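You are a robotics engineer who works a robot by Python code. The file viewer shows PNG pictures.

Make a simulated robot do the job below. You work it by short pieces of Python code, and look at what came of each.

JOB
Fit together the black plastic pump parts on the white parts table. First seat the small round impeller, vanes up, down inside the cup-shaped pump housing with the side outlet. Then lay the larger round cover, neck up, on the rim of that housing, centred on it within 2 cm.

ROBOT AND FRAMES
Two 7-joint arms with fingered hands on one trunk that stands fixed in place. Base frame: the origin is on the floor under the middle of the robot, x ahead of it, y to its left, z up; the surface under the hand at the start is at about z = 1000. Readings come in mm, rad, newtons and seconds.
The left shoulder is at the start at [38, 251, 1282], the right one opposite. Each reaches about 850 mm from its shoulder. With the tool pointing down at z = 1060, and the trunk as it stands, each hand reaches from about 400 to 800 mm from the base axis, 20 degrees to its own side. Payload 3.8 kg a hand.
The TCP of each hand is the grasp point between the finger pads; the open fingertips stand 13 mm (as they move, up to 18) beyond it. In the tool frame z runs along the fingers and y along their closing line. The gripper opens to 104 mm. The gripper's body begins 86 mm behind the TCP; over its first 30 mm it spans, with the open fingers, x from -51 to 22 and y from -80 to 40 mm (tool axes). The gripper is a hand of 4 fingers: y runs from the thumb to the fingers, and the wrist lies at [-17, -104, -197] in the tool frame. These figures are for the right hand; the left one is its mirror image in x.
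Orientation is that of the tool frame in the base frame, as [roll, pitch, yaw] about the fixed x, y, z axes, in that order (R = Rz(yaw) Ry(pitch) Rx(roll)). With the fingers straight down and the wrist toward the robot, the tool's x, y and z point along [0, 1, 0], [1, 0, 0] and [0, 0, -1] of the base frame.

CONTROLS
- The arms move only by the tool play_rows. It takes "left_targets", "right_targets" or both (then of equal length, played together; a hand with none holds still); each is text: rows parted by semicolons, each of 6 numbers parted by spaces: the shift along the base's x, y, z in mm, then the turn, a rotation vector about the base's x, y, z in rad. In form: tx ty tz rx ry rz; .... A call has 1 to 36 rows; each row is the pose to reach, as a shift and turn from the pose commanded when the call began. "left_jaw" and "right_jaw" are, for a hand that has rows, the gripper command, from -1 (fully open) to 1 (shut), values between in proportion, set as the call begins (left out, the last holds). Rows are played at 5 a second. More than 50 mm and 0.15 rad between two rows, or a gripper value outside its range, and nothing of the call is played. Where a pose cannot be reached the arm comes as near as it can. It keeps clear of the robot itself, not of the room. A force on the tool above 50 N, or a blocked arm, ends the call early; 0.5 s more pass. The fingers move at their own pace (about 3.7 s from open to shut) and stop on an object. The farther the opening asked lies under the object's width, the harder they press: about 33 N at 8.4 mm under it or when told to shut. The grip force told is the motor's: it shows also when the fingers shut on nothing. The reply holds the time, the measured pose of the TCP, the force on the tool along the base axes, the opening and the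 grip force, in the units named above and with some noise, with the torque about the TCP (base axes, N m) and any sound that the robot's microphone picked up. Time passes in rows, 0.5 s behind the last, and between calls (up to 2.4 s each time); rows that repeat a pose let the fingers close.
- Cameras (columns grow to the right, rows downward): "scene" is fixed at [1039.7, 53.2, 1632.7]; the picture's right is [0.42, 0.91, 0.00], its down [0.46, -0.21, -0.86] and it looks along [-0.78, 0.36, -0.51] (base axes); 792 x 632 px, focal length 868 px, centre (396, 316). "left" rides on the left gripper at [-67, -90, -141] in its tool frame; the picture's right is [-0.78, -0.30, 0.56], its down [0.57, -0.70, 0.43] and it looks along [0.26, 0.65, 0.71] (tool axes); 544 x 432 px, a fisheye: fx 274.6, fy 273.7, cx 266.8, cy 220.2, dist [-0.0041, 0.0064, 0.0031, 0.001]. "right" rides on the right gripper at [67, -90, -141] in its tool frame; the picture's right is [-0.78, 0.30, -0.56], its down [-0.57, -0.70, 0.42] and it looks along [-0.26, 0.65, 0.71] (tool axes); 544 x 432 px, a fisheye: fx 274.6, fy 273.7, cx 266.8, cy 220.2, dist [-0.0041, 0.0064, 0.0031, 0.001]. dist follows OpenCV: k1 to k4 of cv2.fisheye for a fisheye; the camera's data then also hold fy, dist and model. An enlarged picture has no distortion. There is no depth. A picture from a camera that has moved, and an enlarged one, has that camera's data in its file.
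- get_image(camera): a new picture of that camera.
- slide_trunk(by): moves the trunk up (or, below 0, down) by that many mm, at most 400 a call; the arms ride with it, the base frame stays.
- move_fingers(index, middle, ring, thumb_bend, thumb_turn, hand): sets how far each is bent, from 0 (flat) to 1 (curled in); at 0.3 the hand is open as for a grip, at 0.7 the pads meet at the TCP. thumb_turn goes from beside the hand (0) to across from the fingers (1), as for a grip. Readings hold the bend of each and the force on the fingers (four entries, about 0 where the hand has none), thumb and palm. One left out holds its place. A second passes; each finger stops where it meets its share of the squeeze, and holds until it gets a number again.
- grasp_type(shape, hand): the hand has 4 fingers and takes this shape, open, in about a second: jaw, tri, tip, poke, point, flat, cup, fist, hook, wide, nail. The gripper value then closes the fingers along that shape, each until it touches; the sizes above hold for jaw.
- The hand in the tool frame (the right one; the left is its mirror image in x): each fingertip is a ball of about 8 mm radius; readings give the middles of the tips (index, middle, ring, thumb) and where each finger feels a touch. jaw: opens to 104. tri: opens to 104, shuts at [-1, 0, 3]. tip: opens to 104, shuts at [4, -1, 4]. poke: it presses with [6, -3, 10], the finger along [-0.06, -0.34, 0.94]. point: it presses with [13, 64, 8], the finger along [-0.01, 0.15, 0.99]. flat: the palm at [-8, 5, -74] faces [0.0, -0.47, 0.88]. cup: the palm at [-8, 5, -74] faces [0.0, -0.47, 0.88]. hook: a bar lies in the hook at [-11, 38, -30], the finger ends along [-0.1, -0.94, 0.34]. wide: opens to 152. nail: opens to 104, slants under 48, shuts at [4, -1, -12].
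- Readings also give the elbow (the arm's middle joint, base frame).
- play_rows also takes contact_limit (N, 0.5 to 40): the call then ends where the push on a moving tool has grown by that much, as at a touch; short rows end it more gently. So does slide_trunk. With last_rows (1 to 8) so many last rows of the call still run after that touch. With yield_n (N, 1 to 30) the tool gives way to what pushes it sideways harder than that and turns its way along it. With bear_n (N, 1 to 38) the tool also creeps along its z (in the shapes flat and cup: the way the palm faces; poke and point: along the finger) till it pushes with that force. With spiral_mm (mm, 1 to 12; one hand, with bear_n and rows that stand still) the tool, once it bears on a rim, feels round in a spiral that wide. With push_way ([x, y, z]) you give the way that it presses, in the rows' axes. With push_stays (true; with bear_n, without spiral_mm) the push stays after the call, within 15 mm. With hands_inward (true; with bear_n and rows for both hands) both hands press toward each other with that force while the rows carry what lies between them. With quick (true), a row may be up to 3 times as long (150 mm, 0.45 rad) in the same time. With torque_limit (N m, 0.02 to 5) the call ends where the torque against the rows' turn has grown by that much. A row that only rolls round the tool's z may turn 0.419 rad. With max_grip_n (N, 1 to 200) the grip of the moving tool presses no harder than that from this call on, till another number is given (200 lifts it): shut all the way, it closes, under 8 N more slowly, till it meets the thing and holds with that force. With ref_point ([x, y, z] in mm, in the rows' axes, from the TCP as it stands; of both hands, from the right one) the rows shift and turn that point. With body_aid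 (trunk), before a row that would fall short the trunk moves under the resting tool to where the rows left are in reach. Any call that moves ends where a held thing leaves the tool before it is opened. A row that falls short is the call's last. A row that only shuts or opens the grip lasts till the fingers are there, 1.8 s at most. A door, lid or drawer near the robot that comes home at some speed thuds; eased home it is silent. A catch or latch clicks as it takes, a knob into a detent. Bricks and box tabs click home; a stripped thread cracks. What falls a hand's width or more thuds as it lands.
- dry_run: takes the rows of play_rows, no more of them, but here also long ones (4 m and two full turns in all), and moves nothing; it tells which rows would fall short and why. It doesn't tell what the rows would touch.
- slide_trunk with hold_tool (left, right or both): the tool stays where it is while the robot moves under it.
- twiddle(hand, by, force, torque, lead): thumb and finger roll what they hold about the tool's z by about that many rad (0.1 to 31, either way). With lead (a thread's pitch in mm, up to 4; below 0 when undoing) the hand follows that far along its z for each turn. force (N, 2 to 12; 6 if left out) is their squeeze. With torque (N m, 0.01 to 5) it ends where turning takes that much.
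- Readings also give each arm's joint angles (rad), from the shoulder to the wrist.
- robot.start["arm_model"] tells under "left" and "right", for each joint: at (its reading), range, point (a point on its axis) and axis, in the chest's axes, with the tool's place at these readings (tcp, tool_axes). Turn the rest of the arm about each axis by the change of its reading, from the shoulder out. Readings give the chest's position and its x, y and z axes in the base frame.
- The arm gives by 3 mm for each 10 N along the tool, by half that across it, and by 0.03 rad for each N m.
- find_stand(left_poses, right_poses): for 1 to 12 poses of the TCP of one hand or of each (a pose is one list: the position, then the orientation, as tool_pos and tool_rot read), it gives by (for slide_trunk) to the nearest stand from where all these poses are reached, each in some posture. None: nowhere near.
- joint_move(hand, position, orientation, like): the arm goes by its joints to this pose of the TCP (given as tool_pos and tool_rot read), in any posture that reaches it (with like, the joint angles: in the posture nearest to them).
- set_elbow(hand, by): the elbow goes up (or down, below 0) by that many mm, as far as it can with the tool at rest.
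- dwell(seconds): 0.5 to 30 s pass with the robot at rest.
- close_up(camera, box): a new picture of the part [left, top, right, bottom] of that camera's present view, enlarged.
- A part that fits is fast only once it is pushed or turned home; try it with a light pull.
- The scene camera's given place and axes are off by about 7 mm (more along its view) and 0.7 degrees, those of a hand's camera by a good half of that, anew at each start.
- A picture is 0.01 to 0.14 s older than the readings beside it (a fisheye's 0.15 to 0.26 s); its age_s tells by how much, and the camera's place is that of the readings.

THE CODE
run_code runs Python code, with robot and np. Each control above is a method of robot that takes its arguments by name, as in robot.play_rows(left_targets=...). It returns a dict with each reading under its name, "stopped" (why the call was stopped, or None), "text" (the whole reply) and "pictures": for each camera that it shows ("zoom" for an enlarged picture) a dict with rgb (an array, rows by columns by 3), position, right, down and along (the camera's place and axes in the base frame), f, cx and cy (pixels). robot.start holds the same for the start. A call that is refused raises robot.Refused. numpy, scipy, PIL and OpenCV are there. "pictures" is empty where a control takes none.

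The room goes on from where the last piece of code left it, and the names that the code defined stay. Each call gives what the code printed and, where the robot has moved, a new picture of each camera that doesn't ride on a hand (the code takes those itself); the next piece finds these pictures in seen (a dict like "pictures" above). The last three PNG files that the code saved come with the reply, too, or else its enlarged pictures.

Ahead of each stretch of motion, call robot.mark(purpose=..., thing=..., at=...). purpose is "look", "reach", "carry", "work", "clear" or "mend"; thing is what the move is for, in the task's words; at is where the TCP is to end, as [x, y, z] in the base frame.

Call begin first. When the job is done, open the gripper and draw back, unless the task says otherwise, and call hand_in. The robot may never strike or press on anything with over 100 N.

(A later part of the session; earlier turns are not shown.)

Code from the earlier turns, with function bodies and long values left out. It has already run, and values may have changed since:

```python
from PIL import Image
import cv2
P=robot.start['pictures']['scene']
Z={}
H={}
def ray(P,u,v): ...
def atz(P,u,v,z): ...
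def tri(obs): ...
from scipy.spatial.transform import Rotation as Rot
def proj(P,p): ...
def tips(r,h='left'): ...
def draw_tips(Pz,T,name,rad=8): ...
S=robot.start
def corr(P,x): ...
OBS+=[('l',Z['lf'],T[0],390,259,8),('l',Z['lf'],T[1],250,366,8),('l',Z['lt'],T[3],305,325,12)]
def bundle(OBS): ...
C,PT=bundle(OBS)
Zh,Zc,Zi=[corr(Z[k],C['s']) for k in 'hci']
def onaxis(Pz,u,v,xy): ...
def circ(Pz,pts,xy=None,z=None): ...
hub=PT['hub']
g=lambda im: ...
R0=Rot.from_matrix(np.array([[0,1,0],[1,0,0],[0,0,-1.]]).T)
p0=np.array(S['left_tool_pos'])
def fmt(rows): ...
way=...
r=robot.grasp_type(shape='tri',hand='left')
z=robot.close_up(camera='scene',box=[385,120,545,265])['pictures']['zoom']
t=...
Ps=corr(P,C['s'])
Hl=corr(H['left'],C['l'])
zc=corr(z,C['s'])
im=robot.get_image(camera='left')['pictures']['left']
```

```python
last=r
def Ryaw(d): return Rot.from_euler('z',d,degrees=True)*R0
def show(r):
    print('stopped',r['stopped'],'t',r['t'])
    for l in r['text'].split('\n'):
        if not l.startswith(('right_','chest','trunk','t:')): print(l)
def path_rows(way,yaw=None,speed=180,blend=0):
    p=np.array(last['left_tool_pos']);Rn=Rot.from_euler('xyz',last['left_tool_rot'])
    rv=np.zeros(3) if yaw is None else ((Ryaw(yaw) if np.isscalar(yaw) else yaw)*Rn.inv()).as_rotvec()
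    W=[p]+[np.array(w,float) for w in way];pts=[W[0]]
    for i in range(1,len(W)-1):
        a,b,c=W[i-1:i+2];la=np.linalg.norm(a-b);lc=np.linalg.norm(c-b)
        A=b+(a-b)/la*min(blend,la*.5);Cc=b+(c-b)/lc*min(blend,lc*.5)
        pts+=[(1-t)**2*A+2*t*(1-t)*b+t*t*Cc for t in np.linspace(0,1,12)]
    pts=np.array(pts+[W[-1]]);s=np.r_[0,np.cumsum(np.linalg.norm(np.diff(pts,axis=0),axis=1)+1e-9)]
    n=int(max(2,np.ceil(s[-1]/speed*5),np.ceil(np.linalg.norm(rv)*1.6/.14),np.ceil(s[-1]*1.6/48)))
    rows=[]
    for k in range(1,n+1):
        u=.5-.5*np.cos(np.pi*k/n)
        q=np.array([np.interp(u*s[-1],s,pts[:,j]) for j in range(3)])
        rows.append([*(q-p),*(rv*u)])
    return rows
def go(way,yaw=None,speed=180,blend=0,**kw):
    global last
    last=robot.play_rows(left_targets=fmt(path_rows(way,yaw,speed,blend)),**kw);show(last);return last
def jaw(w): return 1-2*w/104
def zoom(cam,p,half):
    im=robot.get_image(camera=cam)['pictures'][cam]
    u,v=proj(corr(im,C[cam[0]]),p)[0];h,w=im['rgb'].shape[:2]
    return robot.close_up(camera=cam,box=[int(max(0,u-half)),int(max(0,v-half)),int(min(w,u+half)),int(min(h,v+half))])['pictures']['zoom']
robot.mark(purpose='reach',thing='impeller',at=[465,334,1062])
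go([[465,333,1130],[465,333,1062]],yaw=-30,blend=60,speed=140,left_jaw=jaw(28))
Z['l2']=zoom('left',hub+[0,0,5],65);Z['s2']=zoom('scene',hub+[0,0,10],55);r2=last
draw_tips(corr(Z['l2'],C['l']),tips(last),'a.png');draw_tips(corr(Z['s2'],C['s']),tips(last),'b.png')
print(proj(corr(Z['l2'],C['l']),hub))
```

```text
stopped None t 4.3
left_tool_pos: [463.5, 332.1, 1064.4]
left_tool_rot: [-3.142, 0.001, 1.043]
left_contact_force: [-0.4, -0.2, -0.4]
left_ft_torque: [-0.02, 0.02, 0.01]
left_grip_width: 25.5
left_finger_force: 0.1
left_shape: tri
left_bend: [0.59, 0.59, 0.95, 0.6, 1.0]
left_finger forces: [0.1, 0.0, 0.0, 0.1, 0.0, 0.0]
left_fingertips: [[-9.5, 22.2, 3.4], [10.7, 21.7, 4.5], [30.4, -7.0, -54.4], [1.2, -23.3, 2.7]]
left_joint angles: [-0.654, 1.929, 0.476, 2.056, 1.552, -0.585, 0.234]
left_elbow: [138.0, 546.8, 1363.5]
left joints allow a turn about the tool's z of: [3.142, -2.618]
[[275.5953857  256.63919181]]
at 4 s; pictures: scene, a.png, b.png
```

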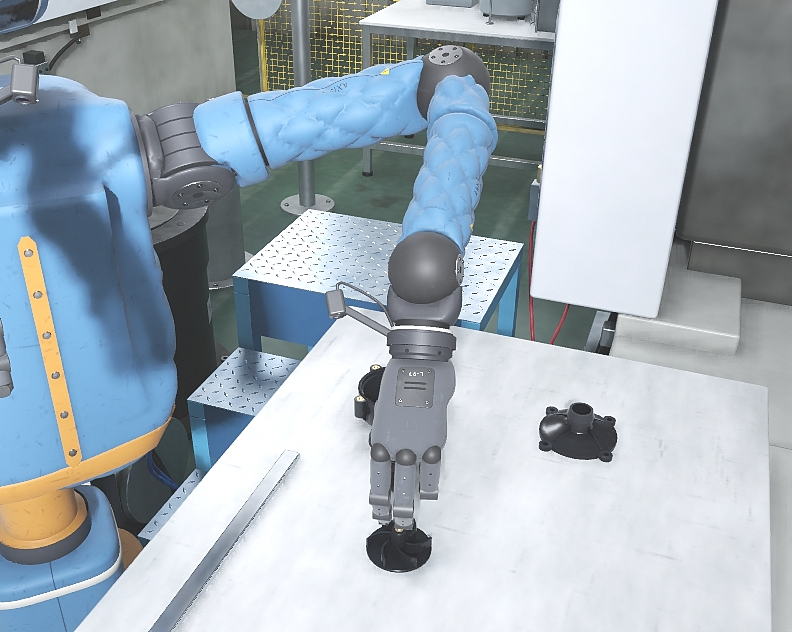

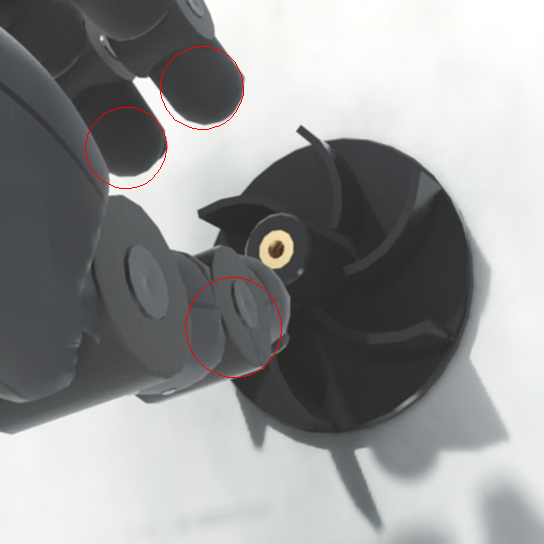

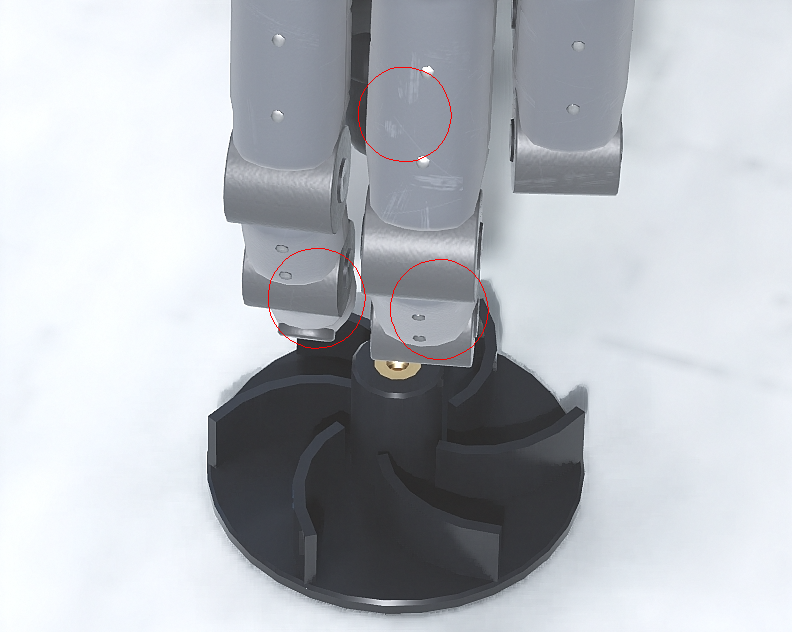

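```python
def zoom(cam,p,half):
    global lastz
    im=robot.get_image(camera=cam)['pictures'][cam]
    u,v=proj(corr(im,C[cam[0]]),p)[0];h,w=im['rgb'].shape[:2]
    lastz=robot.close_up(camera=cam,box=[int(max(0,u-half)),int(max(0,v-half)),int(min(w,u+half)),int(min(h,v+half))])
    return lastz['pictures']['zoom']
def brass(Pz):
    im=Pz['rgb'].astype(int);m=((im[...,0]-im[...,2])>30)&(im[...,0]>120)
    cs,_=cv2.findContours(m.astype(np.uint8),cv2.RETR_EXTERNAL,cv2.CHAIN_APPROX_NONE)
    out=[]
    for c in cs:
        if len(c)>25:
            e=cv2.fitEllipse(cv2.convexHull(c));out.append(np.round([*e[0],*e[1]],1))
    return out
Z['l2']=zoom('left',hub+[0,0,10],60);print(lastz['text']);print(Z['l2']['position'],brass(Z['l2']),proj(corr(Z['l2'],C['l']),hub))
Z['s2']=zoom('scene',hub+[0,0,10],55);print(lastz['text'])
rr=lastz if 'left_tool_pos' in lastz else last
draw_tips(corr(Z['l2'],C['l']),tips(rr),'a.png');draw_tips(corr(Z['s2'],C['s']),tips(rr),'b.png')
```

```text
4.10 times; it has an f, cx and cy of its own
[ 350.9  319.5 1205. ] [array([292.1, 260.4,  36.6,  42.5])] [[291.83229356 269.22955165]]
5.75 times; it has an f, cx and cy of its own
at 4 s; pictures: a.png, b.png
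```

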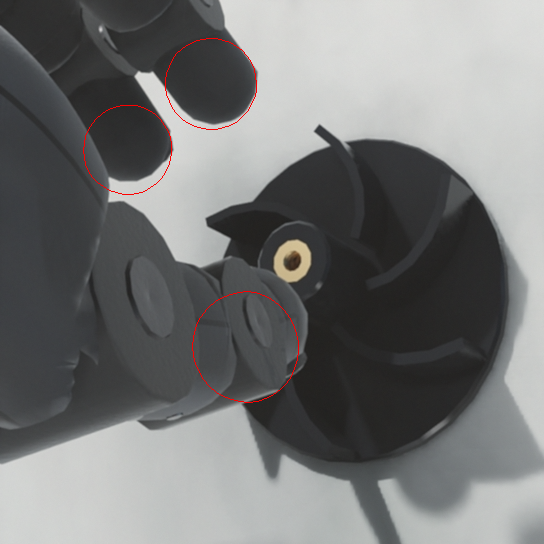

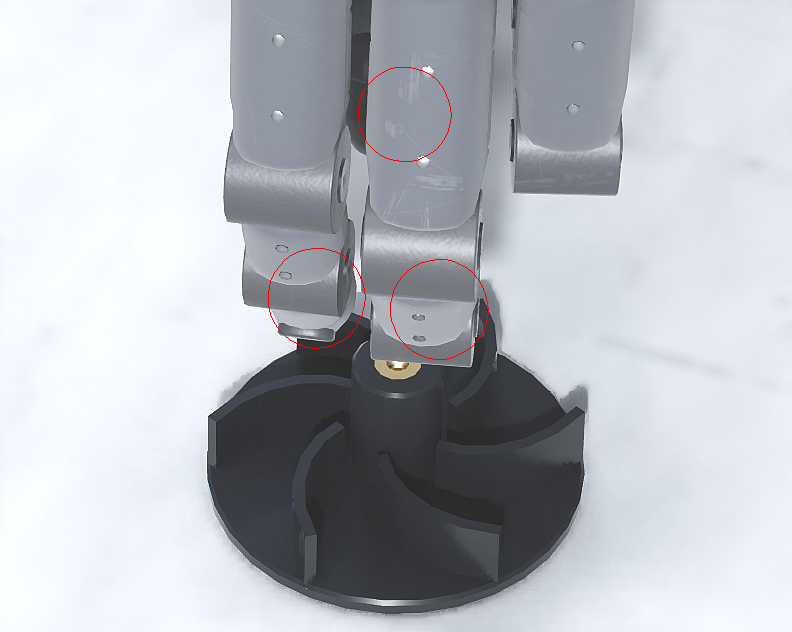

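```python
OBS2=OBS+[('l',Z['l2'],'hub',292.1,260.4,4)]
C2,PT2=bundle(OBS2)
Rt=Rot.from_euler('xyz',last['left_tool_rot']);pt=np.array(last['left_tool_pos'])
def intool(Pz,u,v,xt):
    o,d=ray(Pz,u,v);o=Rt.inv().apply(o-pt);d=Rt.inv().apply(d);return (o+d*(xt-o[0])/d[0]).round(1)
print('cam in tool',Rt.inv().apply(Z['l2']['position']-pt))
L2=corr(Z['l2'],C['l'])
print('thumb IP',intool(L2,258,318,-8),'MCP',intool(L2,151,295,-10),'index DIP',intool(L2,207,12,-19),'mid DIP',intool(L2,112,40,2))
print('tips',intool(L2,213,80,-9.5),intool(L2,129,139,10.7),intool(L2,254,320,1.2))
zz=robot.close_up(camera='left',box=[170,140,400,370])['pictures']['zoom'];Image.fromarray(zz['rgb']).save('a.png');Z['l2w']=zz
print(robot.get_image(camera='left')['text'])
print(robot.dry_run(left_targets='0 0 0 0 0 0')['text'],tips(last))
```

```text
s [ 1.6123 -5.5077 -0.0331  0.0109  0.0125  0.002 ]
l [-2.8512  0.2924 -6.9905 -0.0013  0.0022 -0.0027]
r [ 0.2267 -3.6361 -0.6256  0.0046 -0.0003  0.0058]
b0 [ 266.8  377.  1042.4] [1.  1.  2.3]
b1 [ 310.4  430.2 1041.9] [1.  1.  2.1]
b2 [ 257.3  474.  1041.9] [1.1 1.2 2.3]
b3 [ 213.6  420.6 1042.4] [1.1 1.1 2.6]
corner [405.6 886.7 998.7] [3.4 5.6 4.2]
e0 [ 392.2  555.6 1005.7] [1.4 1.8 2.2]
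hub [ 466.2  332.5 1027.6] [1.4 0.9 2.1]
rul [ 291.3  290.2 1008.9] [2.2 1.8 3.5]
res [-0.1  0.1  0.1 -0.1  0.  -0.2  0.3 -0.   0.3 -0.1  0.1 -0.   0.1 -0.  -0.1  0.  -0.2  0.   0.1 -0.   0.1 -0.  -0.1  0.1 -0.3  0.  -0.1  0.2 -0.4
  0.   0.2  0.   0.3 -0.1  0.2  0.3 -0.1 -0.4  0.1 -0.3 -0.4 -0.2 -0.5  0.3 -0.1  0.1 -0.4 -0.6 -0.   0.4]
cam in tool [ -67.73477039  -90.87427936 -140.56936448]
thumb IP [ -8.  -26.9 -10.1] MCP [-10.  -32.7 -41.3] index DIP [-19.   24.3 -10.3] mid DIP [ 2.  37.1 -4.6]
tips [-9.5 23.8  5.1] [10.7 24.8  6.3] [  1.2 -17.3   9.2]
taken
every row is in reach
left fingertips at the last pose, as now bent (base frame): [[478.0, 314.0, 1060.0], [488.0, 331.0, 1060.0], [473.0, 362.0, 1118.0], [445.0, 344.0, 1061.0]] [[ 477.89399911  312.70854435 1061.01854507]
 [ 487.63520913  330.41033874 1059.89814204]
 [ 472.77118717  361.94669472 1118.76671687]
 [ 443.97463106  344.86840357 1061.68931041]]
at 4 s; pictures: scene, a.png
```

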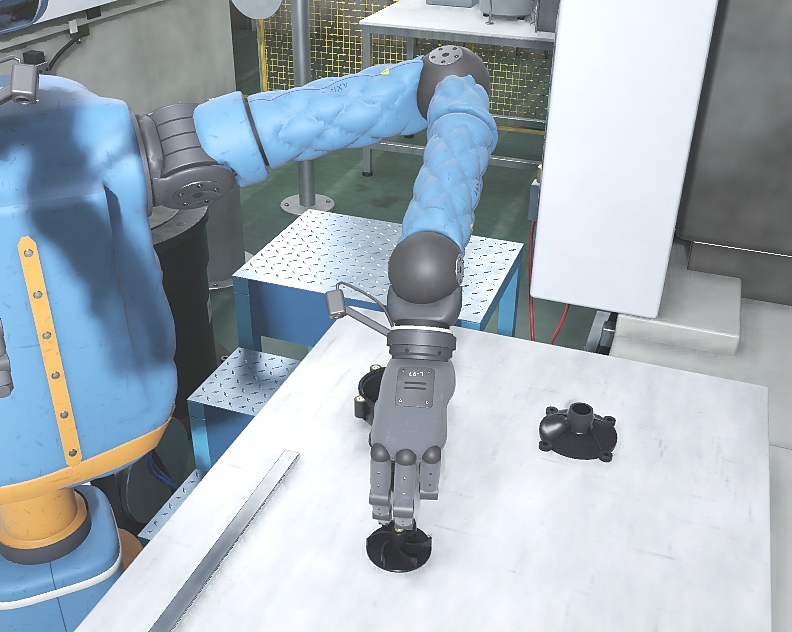

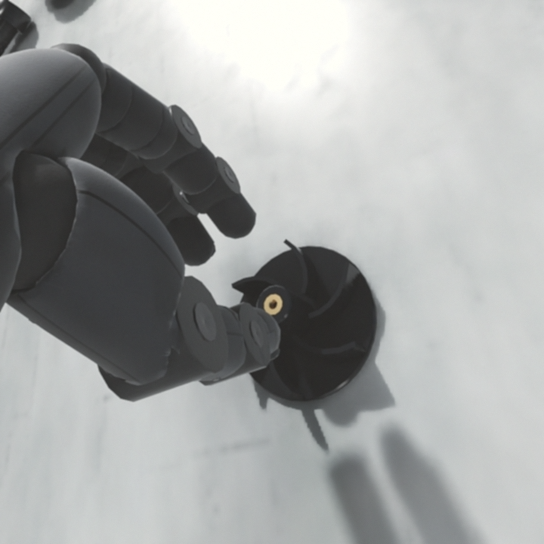

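```python
C=C2;PT=PT2;hub=PT['hub']
L2=corr(Z['l2'],C['l']);S2=corr(Z['s2'],C['s']);LW=corr(Z['l2w'],C['l'])
def yz(a,b):
    rs=[]
    for Pz,u,v in (a,b):
        o,d=ray(Pz,u,v);rs.append((Rt.inv().apply(o-pt),Rt.inv().apply(d)))
    (o1,d1),(o2,d2)=rs
    t=np.linalg.solve(np.stack([d1[1:],-d2[1:]],1),(o2-o1)[1:]);return (o1+t[0]*d1).round(1),(o2+t[1]*d2).round(1)
print('mid DIP',yz((L2,112,40),(S2,477,325)))
print('idx DIP',yz((LW,229,174),(S2,347,265)))
print('idx PIP',yz((LW,188,125),(S2,345,181)))
print('idx tip',yz((L2,213,80),(S2,306,297)))
print('thumb IP',intool(L2,258,318,-8),'MCP',intool(L2,151,295,-10))
```

```text
mid DIP (array([ 1.6, 36.4, -5.5]), array([17.1, 36.4, -5.5]))
idx DIP (array([-19.5,  29.4, -10. ]), array([ -4.6,  29.4, -10. ]))
idx PIP (array([-21.5,  36.1, -33.9]), array([ -4.4,  36.1, -33.9]))
idx tip (array([-10.1,  22.7,   3.8]), array([-12. ,  22.7,   3.8]))
thumb IP [ -8.  -27.1 -10.2] MCP [-10.  -33.2 -41.6]
at 4 s; pictures: none, as the robot has not moved
```

```python
robot.mark(purpose='reach',thing='impeller',at=[465.7,333.6,1028.5])
go([[465.7,333.6,1048],[465.7,333.6,1029]],speed=22,blend=8,contact_limit=4)
Z['l3']=zoom('left',hub,60);Z['s3']=zoom('scene',hub,55)
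draw_tips(corr(Z['l3'],C['l']),tips(last),'a.png');draw_tips(corr(Z['s3'],C['s']),tips(last),'b.png')
print(brass(Z['l3']),proj(corr(Z['l3'],C['l']),hub))
```

```text
stopped None t 6.6
left_tool_pos: [465.3, 334.1, 1029.0]
left_tool_rot: [-3.14, 0.003, 1.043]
left_contact_force: [-0.3, 0.2, 1.1]
left_ft_torque: [0.02, -0.02, -0.01]
left_grip_width: 25.5
left_finger_force: 0.1
left_shape: tri
left_bend: [0.59, 0.59, 0.95, 0.6, 1.0]
left_finger forces: [0.0, 0.1, 0.0, 0.0, 0.0, 0.1]
left_fingertips: [[-9.5, 22.2, 3.4], [10.7, 21.7, 4.5], [30.4, -7.0, -54.4], [1.2, -23.3, 2.7]]
left_joint angles: [-0.757, 1.96, 0.457, 2.026, 1.47, -0.478, 0.283]
left_elbow: [153.8, 542.3, 1354.6]
left joints allow a turn about the tool's z of: [0.0, 0.0]
[array([272.4, 269.8,  36.3,  46.4])] [[270.71367748 261.43318331]]
at 7 s; pictures: scene, a.png, b.png
```

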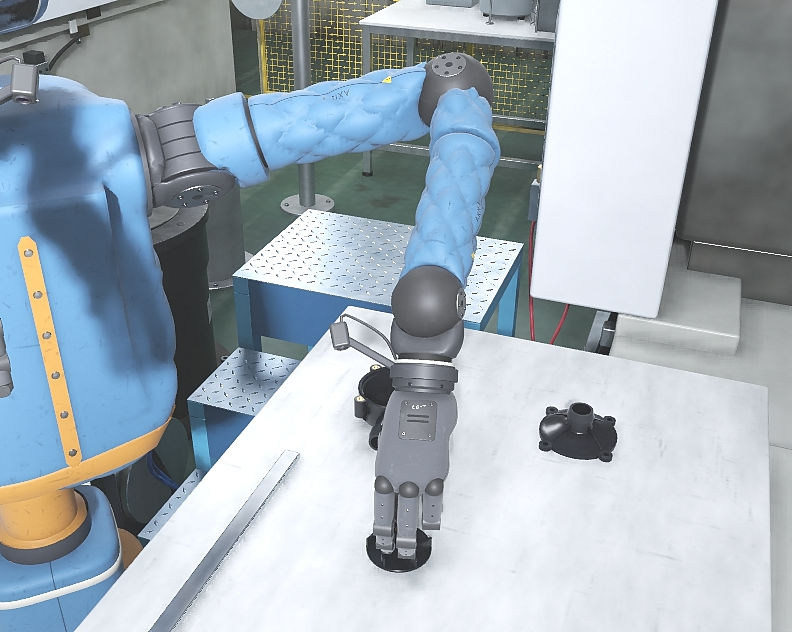

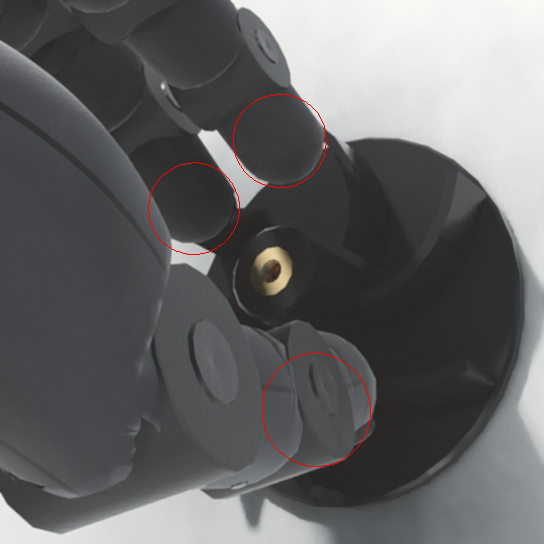

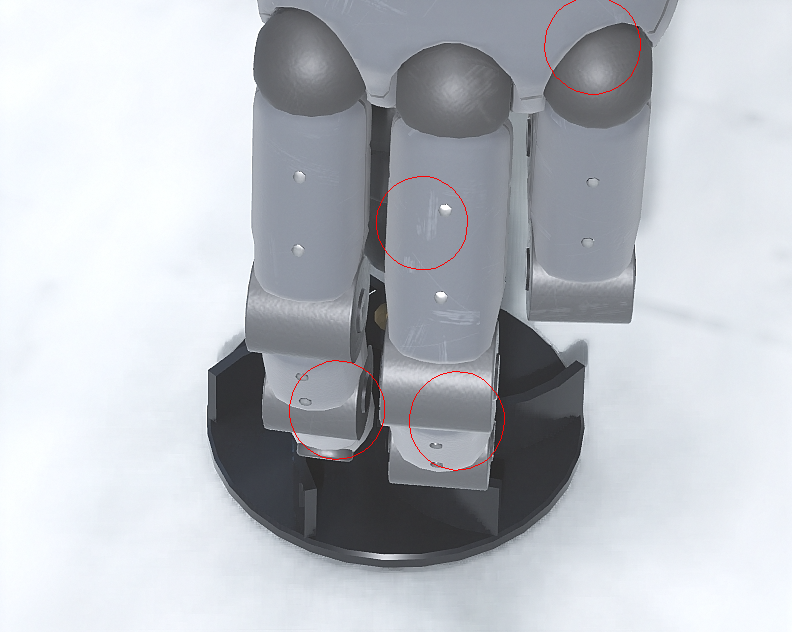

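```python
robot.mark(purpose='reach',thing='impeller',at=[465.4,333.8,1026])
last=robot.play_rows(left_targets=fmt([[-.3,.2,-k*0.8,0,0,0] for k in range(1,7)]),contact_limit=2.0);show(last)
```

```text
stopped stopped in row 5 (left hand): the force on the tool changed by as much as was asked; the commanded pose now lies on the row's line, as far along as the tool got t 8.1
left_tool_pos: [464.4, 333.8, 1026.8]
left_tool_rot: [-3.142, 0.003, 1.043]
left_contact_force: [-0.3, 0.0, -0.1]
left_ft_torque: [0.02, 0.0, 0.01]
left_grip_width: 25.5
left_finger_force: 0.0
left_shape: tri
left_bend: [0.59, 0.59, 0.95, 0.6, 1.0]
left_finger forces: [0.2, 0.1, 0.1, 0.1, 0.0, 0.0]
left_fingertips: [[-9.5, 22.2, 3.4], [10.7, 21.7, 4.5], [30.4, -7.0, -54.4], [1.2, -23.3, 2.7]]
left_joint angles: [-0.759, 1.96, 0.456, 2.03, 1.459, -0.475, 0.29]
left_elbow: [151.5, 539.6, 1356.3]
left joints allow a turn about the tool's z of: [0.0, 0.0]
stopped in row 5 (left hand): the force on the tool changed by as much as was asked; the commanded pose now lies on the row's line, as far along as the tool got
at 8 s; pictures: scene
```

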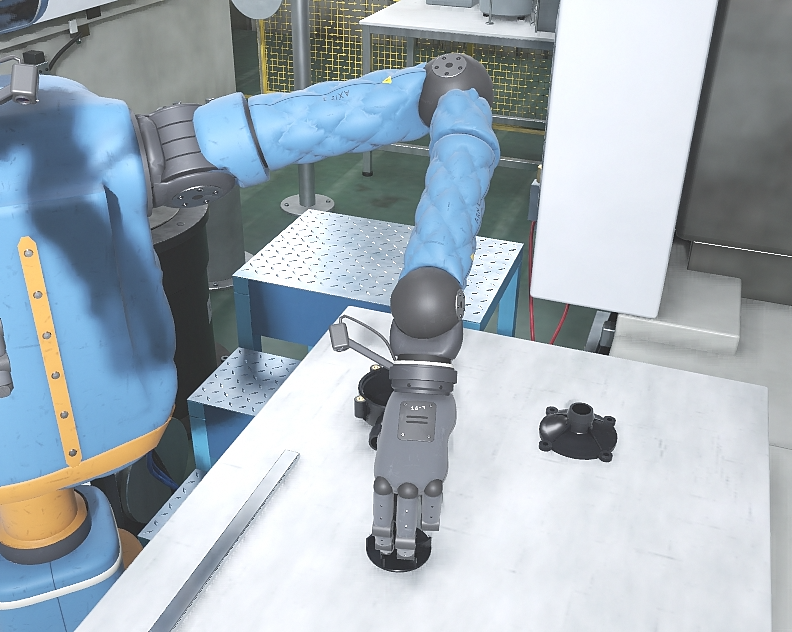

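```python
last=robot.play_rows(left_targets='0 0 0 0 0 0',left_jaw=1,max_grip_n=10);show(last)
Z['l4']=zoom('left',hub,60);Z['s4']=zoom('scene',hub,55)
draw_tips(corr(Z['l4'],C['l']),tips(last),'a.png');draw_tips(corr(Z['s4'],C['s']),tips(last),'b.png')
print(brass(Z['l4']),proj(corr(Z['l4'],C['l']),hub));rg=last
```

```text
stopped None t 9.8
left_tool_pos: [464.6, 333.8, 1027.0]
left_tool_rot: [-3.142, 0.003, 1.043]
left_contact_force: [0.3, 0.3, -0.7]
left_mean force: [-0.06, -0.1, 0.33]
left_ft_torque: [-0.02, -0.02, 0.01]
left_grip_width: 5.5
left_finger_force: 7.8
left_shape: tri
left_bend: [0.69, 0.67, 0.98, 0.68, 1.0]
left_finger forces: [4.5, 3.0, 0.0, 0.1, 6.8, 0.0]
left_fingertips: [[-7.9, 9.2, 3.9], [10.8, 11.5, 3.9], [29.8, -7.4, -58.4], [1.3, -12.0, 2.9]]
left_touch: [[-3.7, 4.7, 3.6], [7.7, 7.1, 3.8], -, [1.3, -6.4, 2.5]]
left_joint angles: [-0.759, 1.96, 0.456, 2.03, 1.459, -0.475, 0.29]
left_elbow: [155.2, 541.5, 1358.4]
left joints allow a turn about the tool's z of: [0.0, 0.0]
[array([270.9, 247.6,  22.3,  29.7])] [[273.51775211 259.80584446]]
at 10 s; pictures: scene, a.png, b.png
```

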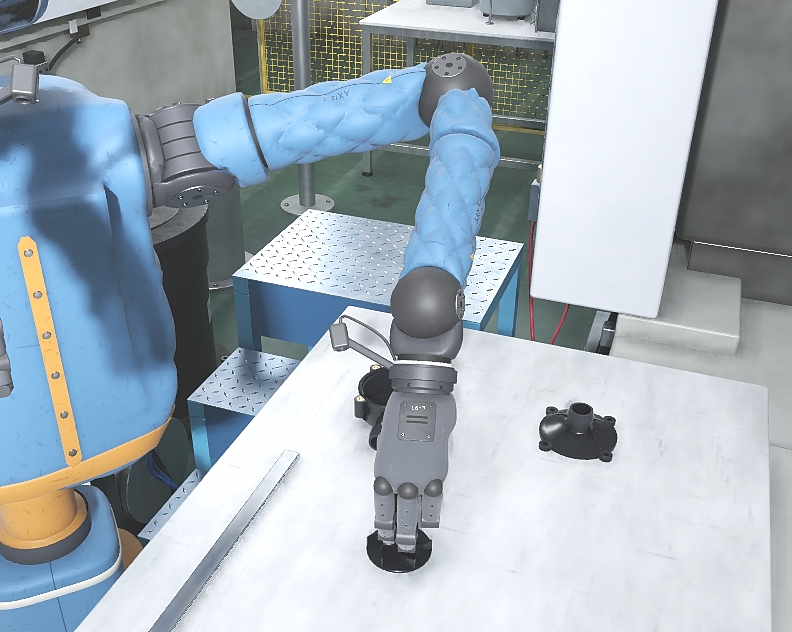

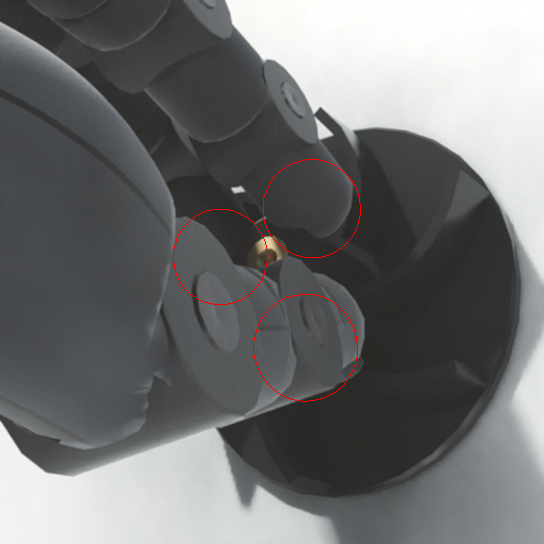

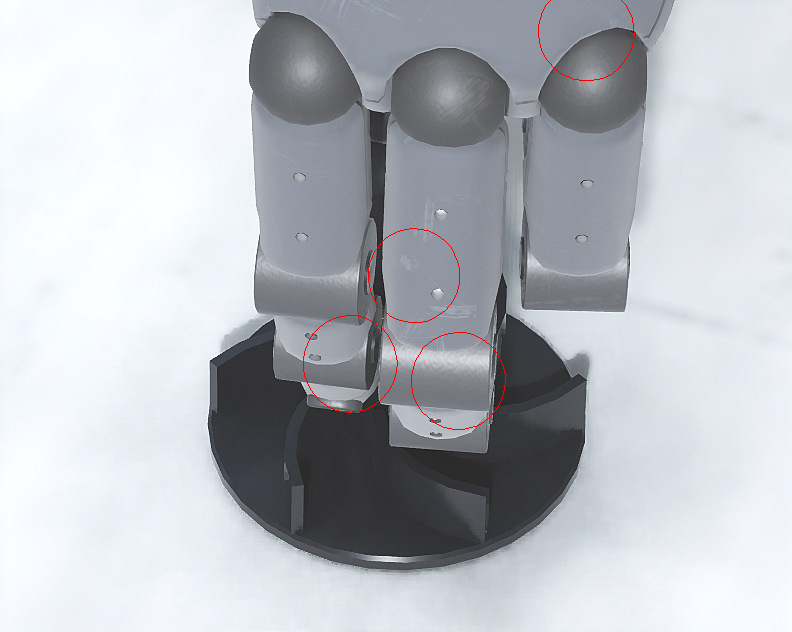

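```python
hc=np.mean([PT[f'b{k}'] for k in range(4)],0)
off=Ryaw(-45).apply([1.7,1.0+1.0,0]);tg=np.array([hc[0]-off[0],hc[1]-off[1],1078]);print(hc,tg)
way=[[464.6,333.8,1095],[tg[0],tg[1],1095],tg]
d=robot.dry_run(left_targets=fmt(path_rows(way+[[tg[0],tg[1],1028]],-45,90,25)));print(d['text'])
if d['text'].startswith('every'):
    robot.mark(purpose='carry',thing='impeller',at=[tg[0],tg[1],1031])
    go(way,yaw=-45,speed=85,blend=25)
    Z['l5']=zoom('left',hc+[0,0,5],85);Z['s5']=zoom('scene',hc+[0,0,5],55);r5=last
    Image.fromarray(g(Z['l5']['rgb'])).resize((1088,1088),Image.LANCZOS).save('a.png');Image.fromarray(Z['s5']['rgb']).save('b.png')
    print(brass(Z['l5']),proj(corr(Z['l5'],C['l']),np.array([PT[f'b{k}'] for k in range(4)])))
```

```text
[ 262.04080678  425.4741558  1042.15236679] [ 259.42451169  425.68628784 1078.        ]
every row is in reach
left fingertips at the last pose, as now bent (base frame): [[261.0, 414.0, 1024.0], [277.0, 425.0, 1024.0], [276.0, 452.0, 1087.0], [253.0, 435.0, 1025.0]]
stopped stopped in row 8 (left hand): the held thing left the tool; the commanded pose is now the measured one t 11.7
left_tool_pos: [425.3, 351.2, 1094.0]
left_tool_rot: [3.132, -0.003, 0.957]
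left_contact_force: [-0.5, 0.7, -0.4]
left_ft_torque: [-0.01, 0.0, -0.02]
left_grip_width: 0.0
left_finger_force: 3.7
left_shape: tri
left_bend: [0.69, 0.7, 0.96, 0.7, 1.0]
left_finger forces: [0.0, 0.1, 0.0, 0.0, 0.1, 0.1]
left_fingertips: [[-6.8, 4.8, 4.9], [11.8, 5.8, 4.4], [29.9, -6.7, -55.9], [0.2, -7.5, 2.6]]
left_joint angles: [-0.429, 1.686, 0.443, 2.131, 1.637, -0.829, -0.007]
left_elbow: [83.9, 568.7, 1316.0]
left joints allow a turn about the tool's z of: [3.142, -2.793]
stopped in row 8 (left hand): the held thing left the tool; the commanded pose is now the measured one
[array([ 68.6, 277.5,  20.4,  35.6]), array([273.5, 257.5,  26.4,  53.1])] [[248.30238877 218.81505579]
 [ 56.19860724 247.86089516]
 [201.78331575 618.17334195]
 [577.76976731 696.75876643]]
at 12 s; pictures: scene, a.png, b.png
```

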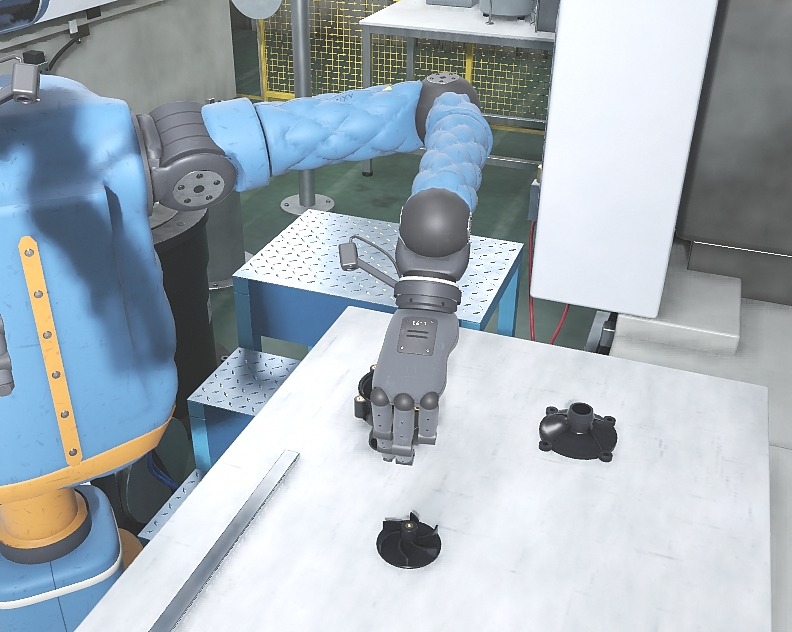

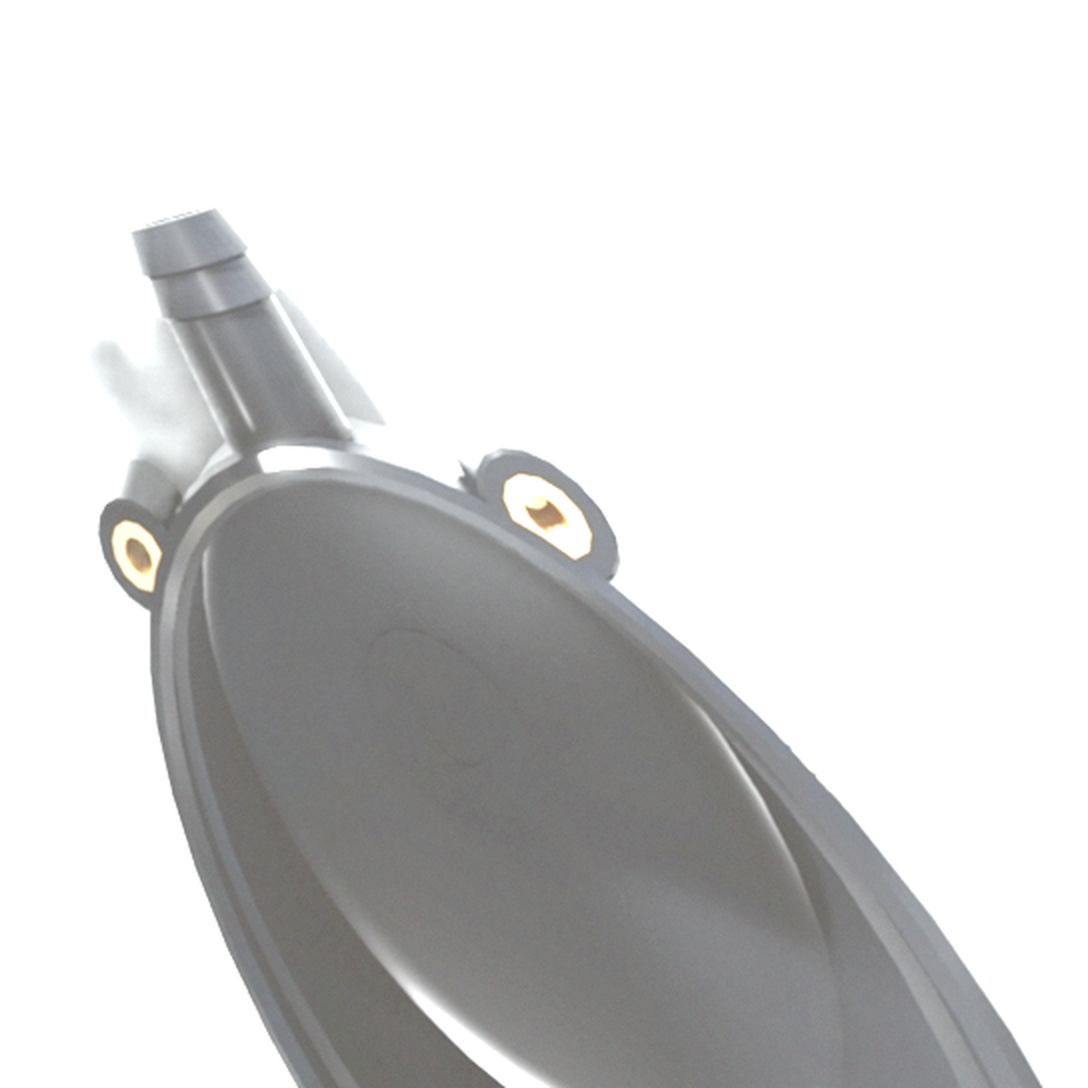

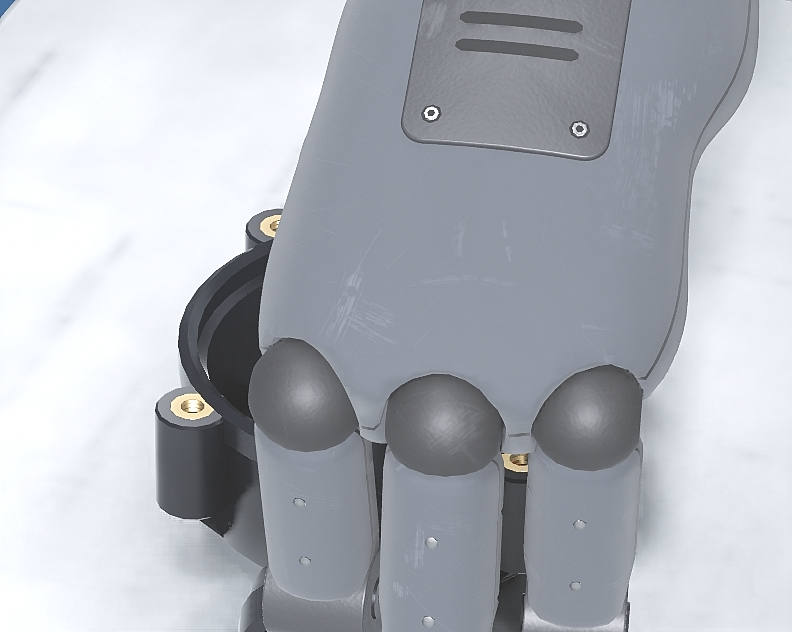

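```python
Z['s6']=zoom('scene',hub+[3,9,-12],52);Image.fromarray(Z['s6']['rgb']).save('a.png')
Z['l6']=zoom('left',hub+[3,9,-5],50);Image.fromarray(g(Z['l6']['rgb'])).resize((1088,1088),Image.LANCZOS).save('b.png')
Image.fromarray(g(Z['l4']['rgb'][100:420,130:450])).resize((960,960),Image.LANCZOS).save('c.png')
Z['r6']=zoom('right',hub+[3,9,-5],25)
print(brass(Z['s6']),brass(Z['l6']),brass(Z['r6']))
Rt=Rot.from_euler('xyz',rg['left_tool_rot']);pt=np.array(rg['left_tool_pos'])
ax=pt+Rt.apply([2.6,1.2,0]);print(ax,onaxis(corr(Z['l4'],C['l']),268,256,ax))
C3,PT3=bundle(OBS2+[('l',Z['l3'],'hub',272.4,269.8,3)])
```

```text
[array([403.9, 246.8,  33.1,  47.1])] [array([289.2, 308.5,  34.7,  44.4])] [array([236. , 278.9,  26.8,  50.4])]
[ 466.94613757  335.4418237  1026.99268883] [ 467.2  332.5 1028. ]
s [ 1.4396 -5.2584 -0.9354  0.0108  0.0128 -0.0001]
l [-2.6356 -0.3075 -6.9633 -0.0041  0.0011 -0.0013]
r [ 0.1473 -3.5513 -0.7757  0.0045 -0.0005  0.0056]
b0 [ 266.6  377.5 1041.5] [0.9 1.  2.2]
b1 [ 310.2  430.8 1041.2] [1. 1. 2.]
b2 [ 257.   474.7 1041.2] [1.  1.2 2.2]
b3 [ 213.2  421.1 1041.6] [1.  1.1 2.5]
corner [405.  888.4 998.7] [3.4 5.4 4.1]
e0 [ 392.   556.6 1005.1] [1.4 1.7 2.1]
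hub [ 466.1  333.2 1026.6] [1.4 0.7 1.9]
rul [ 291.1  290.6 1007.8] [2.1 1.7 3.4]
res [-0.1  0.1  0.  -0.   0.  -0.2  0.3 -0.   0.3 -0.1  0.1 -0.   0.2 -0.  -0.1  0.  -0.1  0.   0.1 -0.   0.1 -0.  -0.1  0.1 -0.3  0.  -0.1  0.2 -0.4
  0.   0.2  0.   0.3 -0.1  0.1  0.2 -0.2 -0.4  0.  -0.3 -0.3 -0.2 -0.4  0.3 -0.1  0.1 -0.3 -0.5  0.3  1.5 -0.1 -0.8]
at 12 s; pictures: a.png, b.png, c.png
```

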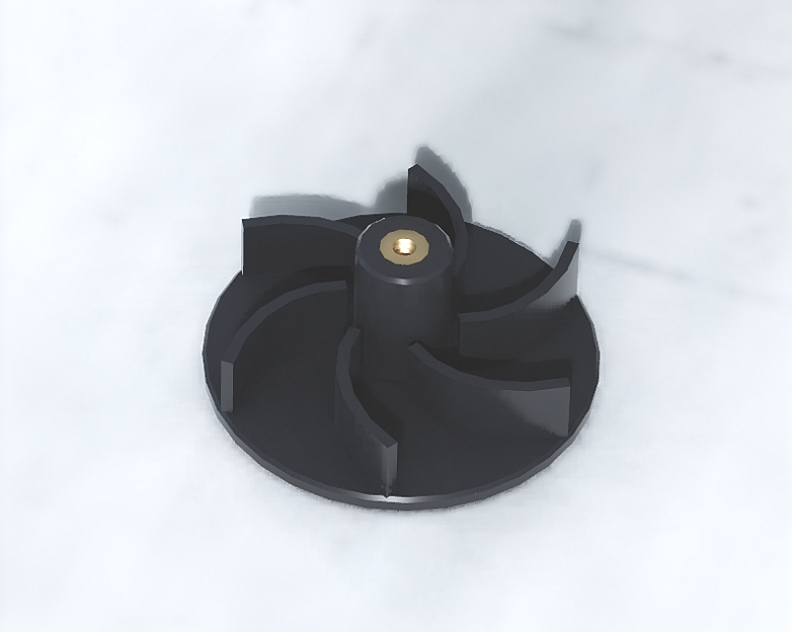

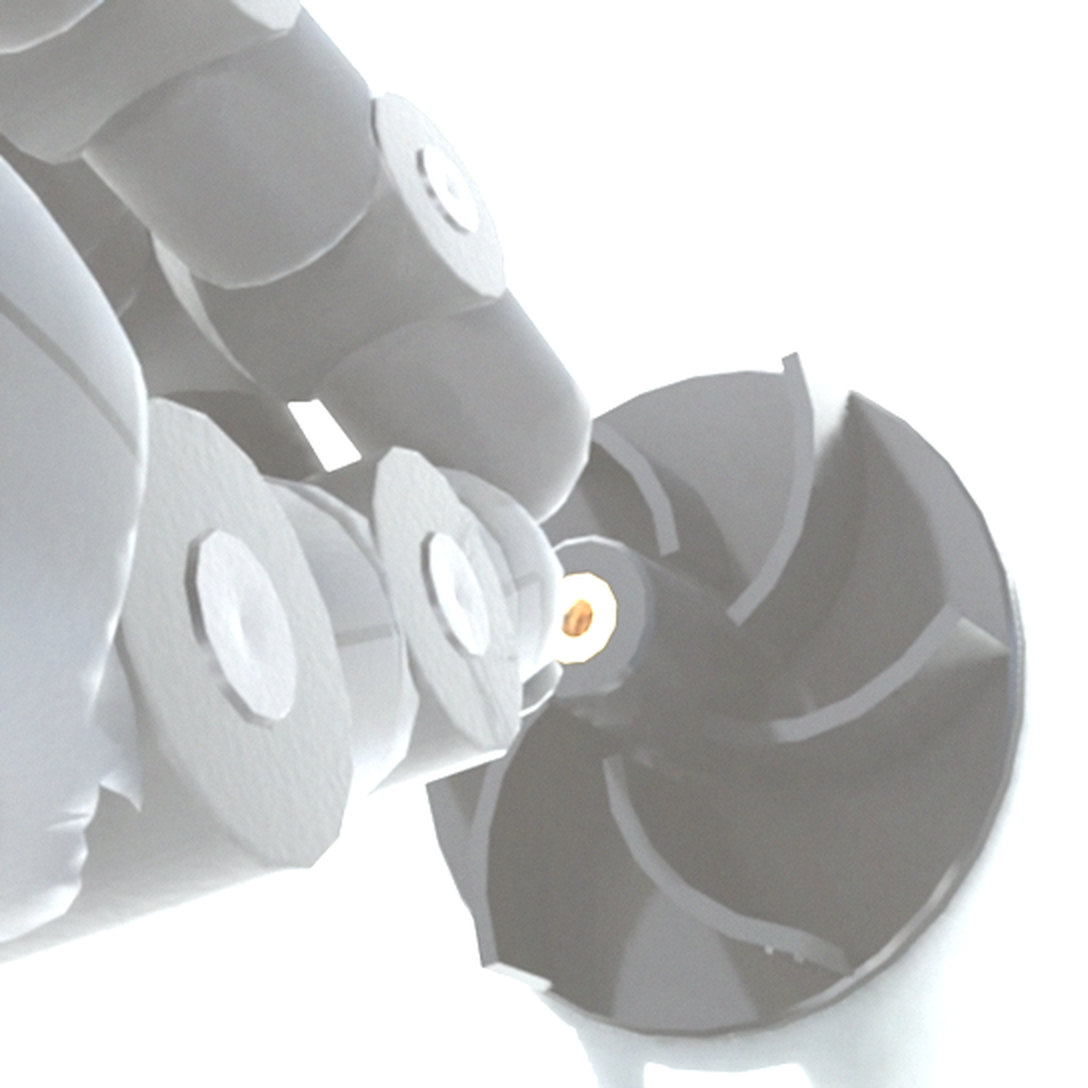

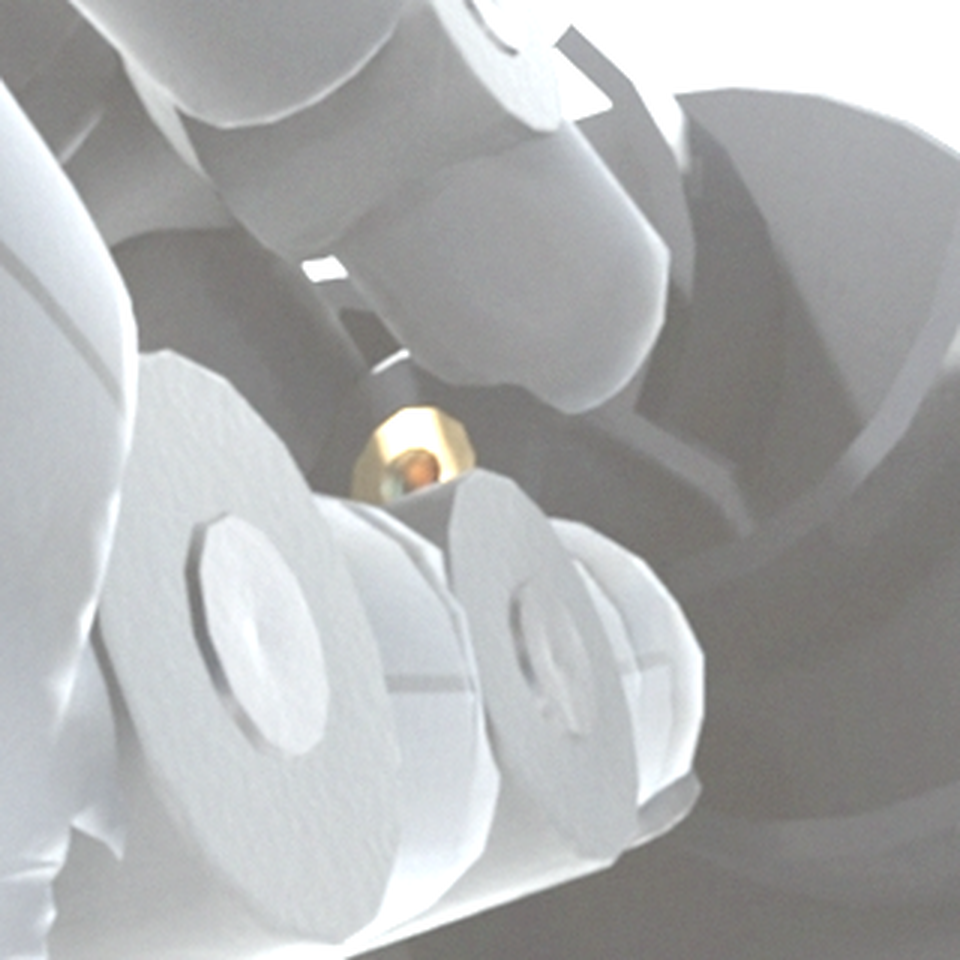

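```python
C=C3;PT=PT3
S6=corr(Z['s6'],C['s'])
hub2=atz(S6,403.9,246.8,PT['hub'][2]);print(hub2,tri([(S6,403.9,246.8),(corr(Z['r6'],C['r']),236,278.9)]))
an=[]
for u,v in [(227,364),(390,443),(569,382),(573,242),(414,167),(243,222)]:
    q=atz(S6,u,v,hub2[2]-11.7)-hub2;an.append(np.degrees(np.arctan2(q[1],q[0]))%60);print(np.hypot(*q[:2]).round(1),an[-1].round(1))
v135=np.mean(an)-40;print('vane at r13.5',v135%60,'gap',(v135+30)%60)
yaw2=(v135+30)%60-60;print(yaw2)
def Rg(yaw,tilt=4): return Ryaw(yaw)*Rot.from_euler('x',-tilt,degrees=True)
print(Rg(yaw2).apply([[-7.9,9.2,3.9],[10.8,11.5,3.9],[1.3,-12,2.9]]))
bias=np.array([0.4,2.1,0])
tg2=hub2+bias-Rg(yaw2).apply([1.4,1.2,3.5]);tg2[2]=1027.5;print(tg2)
way=[[tg2[0],tg2[1],1055],tg2]
print(robot.dry_run(left_targets=fmt(path_rows(way+[[tg2[0],tg2[1],1085],[260,426,1085],[260,426,1028]],Rg(yaw2),100,20)))['text'])
```

```text
[ 465.90910968  344.23369155 1026.64006973] (array([ 465.2,  345.4, 1026.6]), [1.0, 1.0])
32.2 31.8
31.8 30.3
32.2 30.2
31.6 30.3
31.4 30.6
32.0 30.7
vane at r13.5 50.652585191039805 gap 20.6525851910398
-39.347414808960195
[[  2.29878924 -12.10046507  -3.24874024]
 [ 15.92927643   0.9058441   -3.08830035]
 [ -8.2765201    8.46677122  -3.73001343]]
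[ 464.30695854  346.16481611 1027.5       ]
every row is in reach
left fingertips at the last pose, as now bent (base frame): [[259.0, 417.0, 1023.0], [271.0, 430.0, 1024.0], [270.0, 456.0, 1083.0], [254.0, 430.0, 1024.0]]
at 12 s; pictures: scene
```

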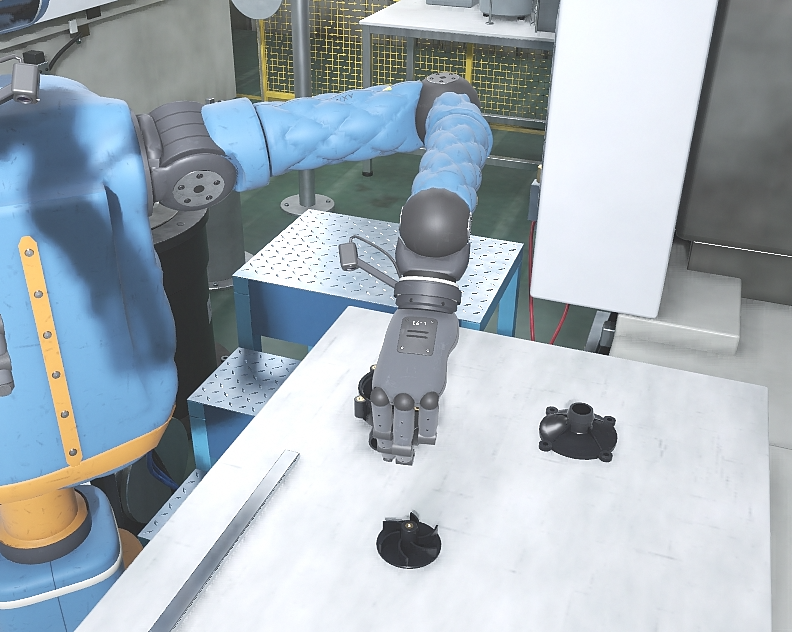

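```python
robot.mark(purpose='mend',thing='impeller',at=[tg2[0],tg2[1],1025])
go([[tg2[0],tg2[1],1065],[tg2[0],tg2[1],1041]],yaw=Rg(yaw2,5),speed=55,blend=20,left_jaw=jaw(19))
e=tg2-np.array(last['left_tool_pos']);print(e)
if np.hypot(*e[:2])<2.2 and last['left_grip_width']>13:
    dz=[-4,-8,-11,-13,-14,-15,-16,-17,-18,-19,-20]
    last=robot.play_rows(left_targets=fmt([[e[0]*.5,e[1]*.5,d,0,0,0] for d in dz]),contact_limit=4);show(last)
Z['l7']=zoom('left',hub2,55);Z['s7']=zoom('scene',hub2,55)
Image.fromarray(g(Z['l7']['rgb'])).resize((1088,1088),Image.LANCZOS).save('a.png');Image.fromarray(Z['s7']['rgb']).save('b.png')
print(brass(Z['l7']),proj(corr(Z['l7'],C['l']),hub2))
```

```text
stopped None t 13.4
left_tool_pos: [462.5, 346.4, 1041.6]
left_tool_rot: [3.054, -0.001, 0.882]
left_contact_force: [-0.2, 0.4, 0.0]
left_ft_torque: [0.03, -0.01, -0.01]
left_grip_width: 18.9
left_finger_force: 0.0
left_shape: tri
left_bend: [0.62, 0.63, 0.95, 0.62, 1.0]
left_finger forces: [0.0, 0.0, 0.0, 0.1, 0.0, 0.0]
left_fingertips: [[-8.0, 17.4, 4.7], [11.0, 17.0, 4.2], [29.5, -7.1, -54.6], [0.5, -18.7, 3.2]]
left_joint angles: [-0.726, 1.845, 0.471, 1.979, 1.813, -0.478, -0.262]
left_elbow: [124.8, 555.9, 1334.6]
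left joints allow a turn about the tool's z of: [2.793, 0.0]
[  1.80695854  -0.23518389 -14.1       ]
stopped stopped in row 8 (left hand): the force on the tool changed by as much as was asked; the commanded pose now lies on the row's line, as far along as the tool got t 15.4
left_tool_pos: [466.7, 346.2, 1027.7]
left_tool_rot: [3.056, 0.0, 0.881]
left_contact_force: [-0.4, 1.1, 0.1]
left_ft_torque: [0.01, -0.02, 0.02]
left_grip_width: 19.4
left_finger_force: 0.0
left_shape: tri
left_bend: [0.62, 0.63, 0.95, 0.62, 1.0]
left_finger forces: [0.1, 0.1, 0.0, 0.1, 0.2, 0.0]
left_fingertips: [[-8.0, 17.4, 4.7], [11.0, 17.0, 4.2], [29.5, -7.1, -54.6], [0.5, -18.7, 3.2]]
left_joint angles: [-0.77, 1.864, 0.468, 1.967, 1.815, -0.433, -0.271]
left_elbow: [132.9, 554.7, 1334.9]
left joints allow a turn about the tool's z of: [2.793, 0.0]
stopped in row 8 (left hand): the force on the tool changed by as much as was asked; the commanded pose now lies on the row's line, as far along as the tool got
[] [[273.06173189 262.61549756]]
at 15 s; pictures: scene, a.png, b.png
```

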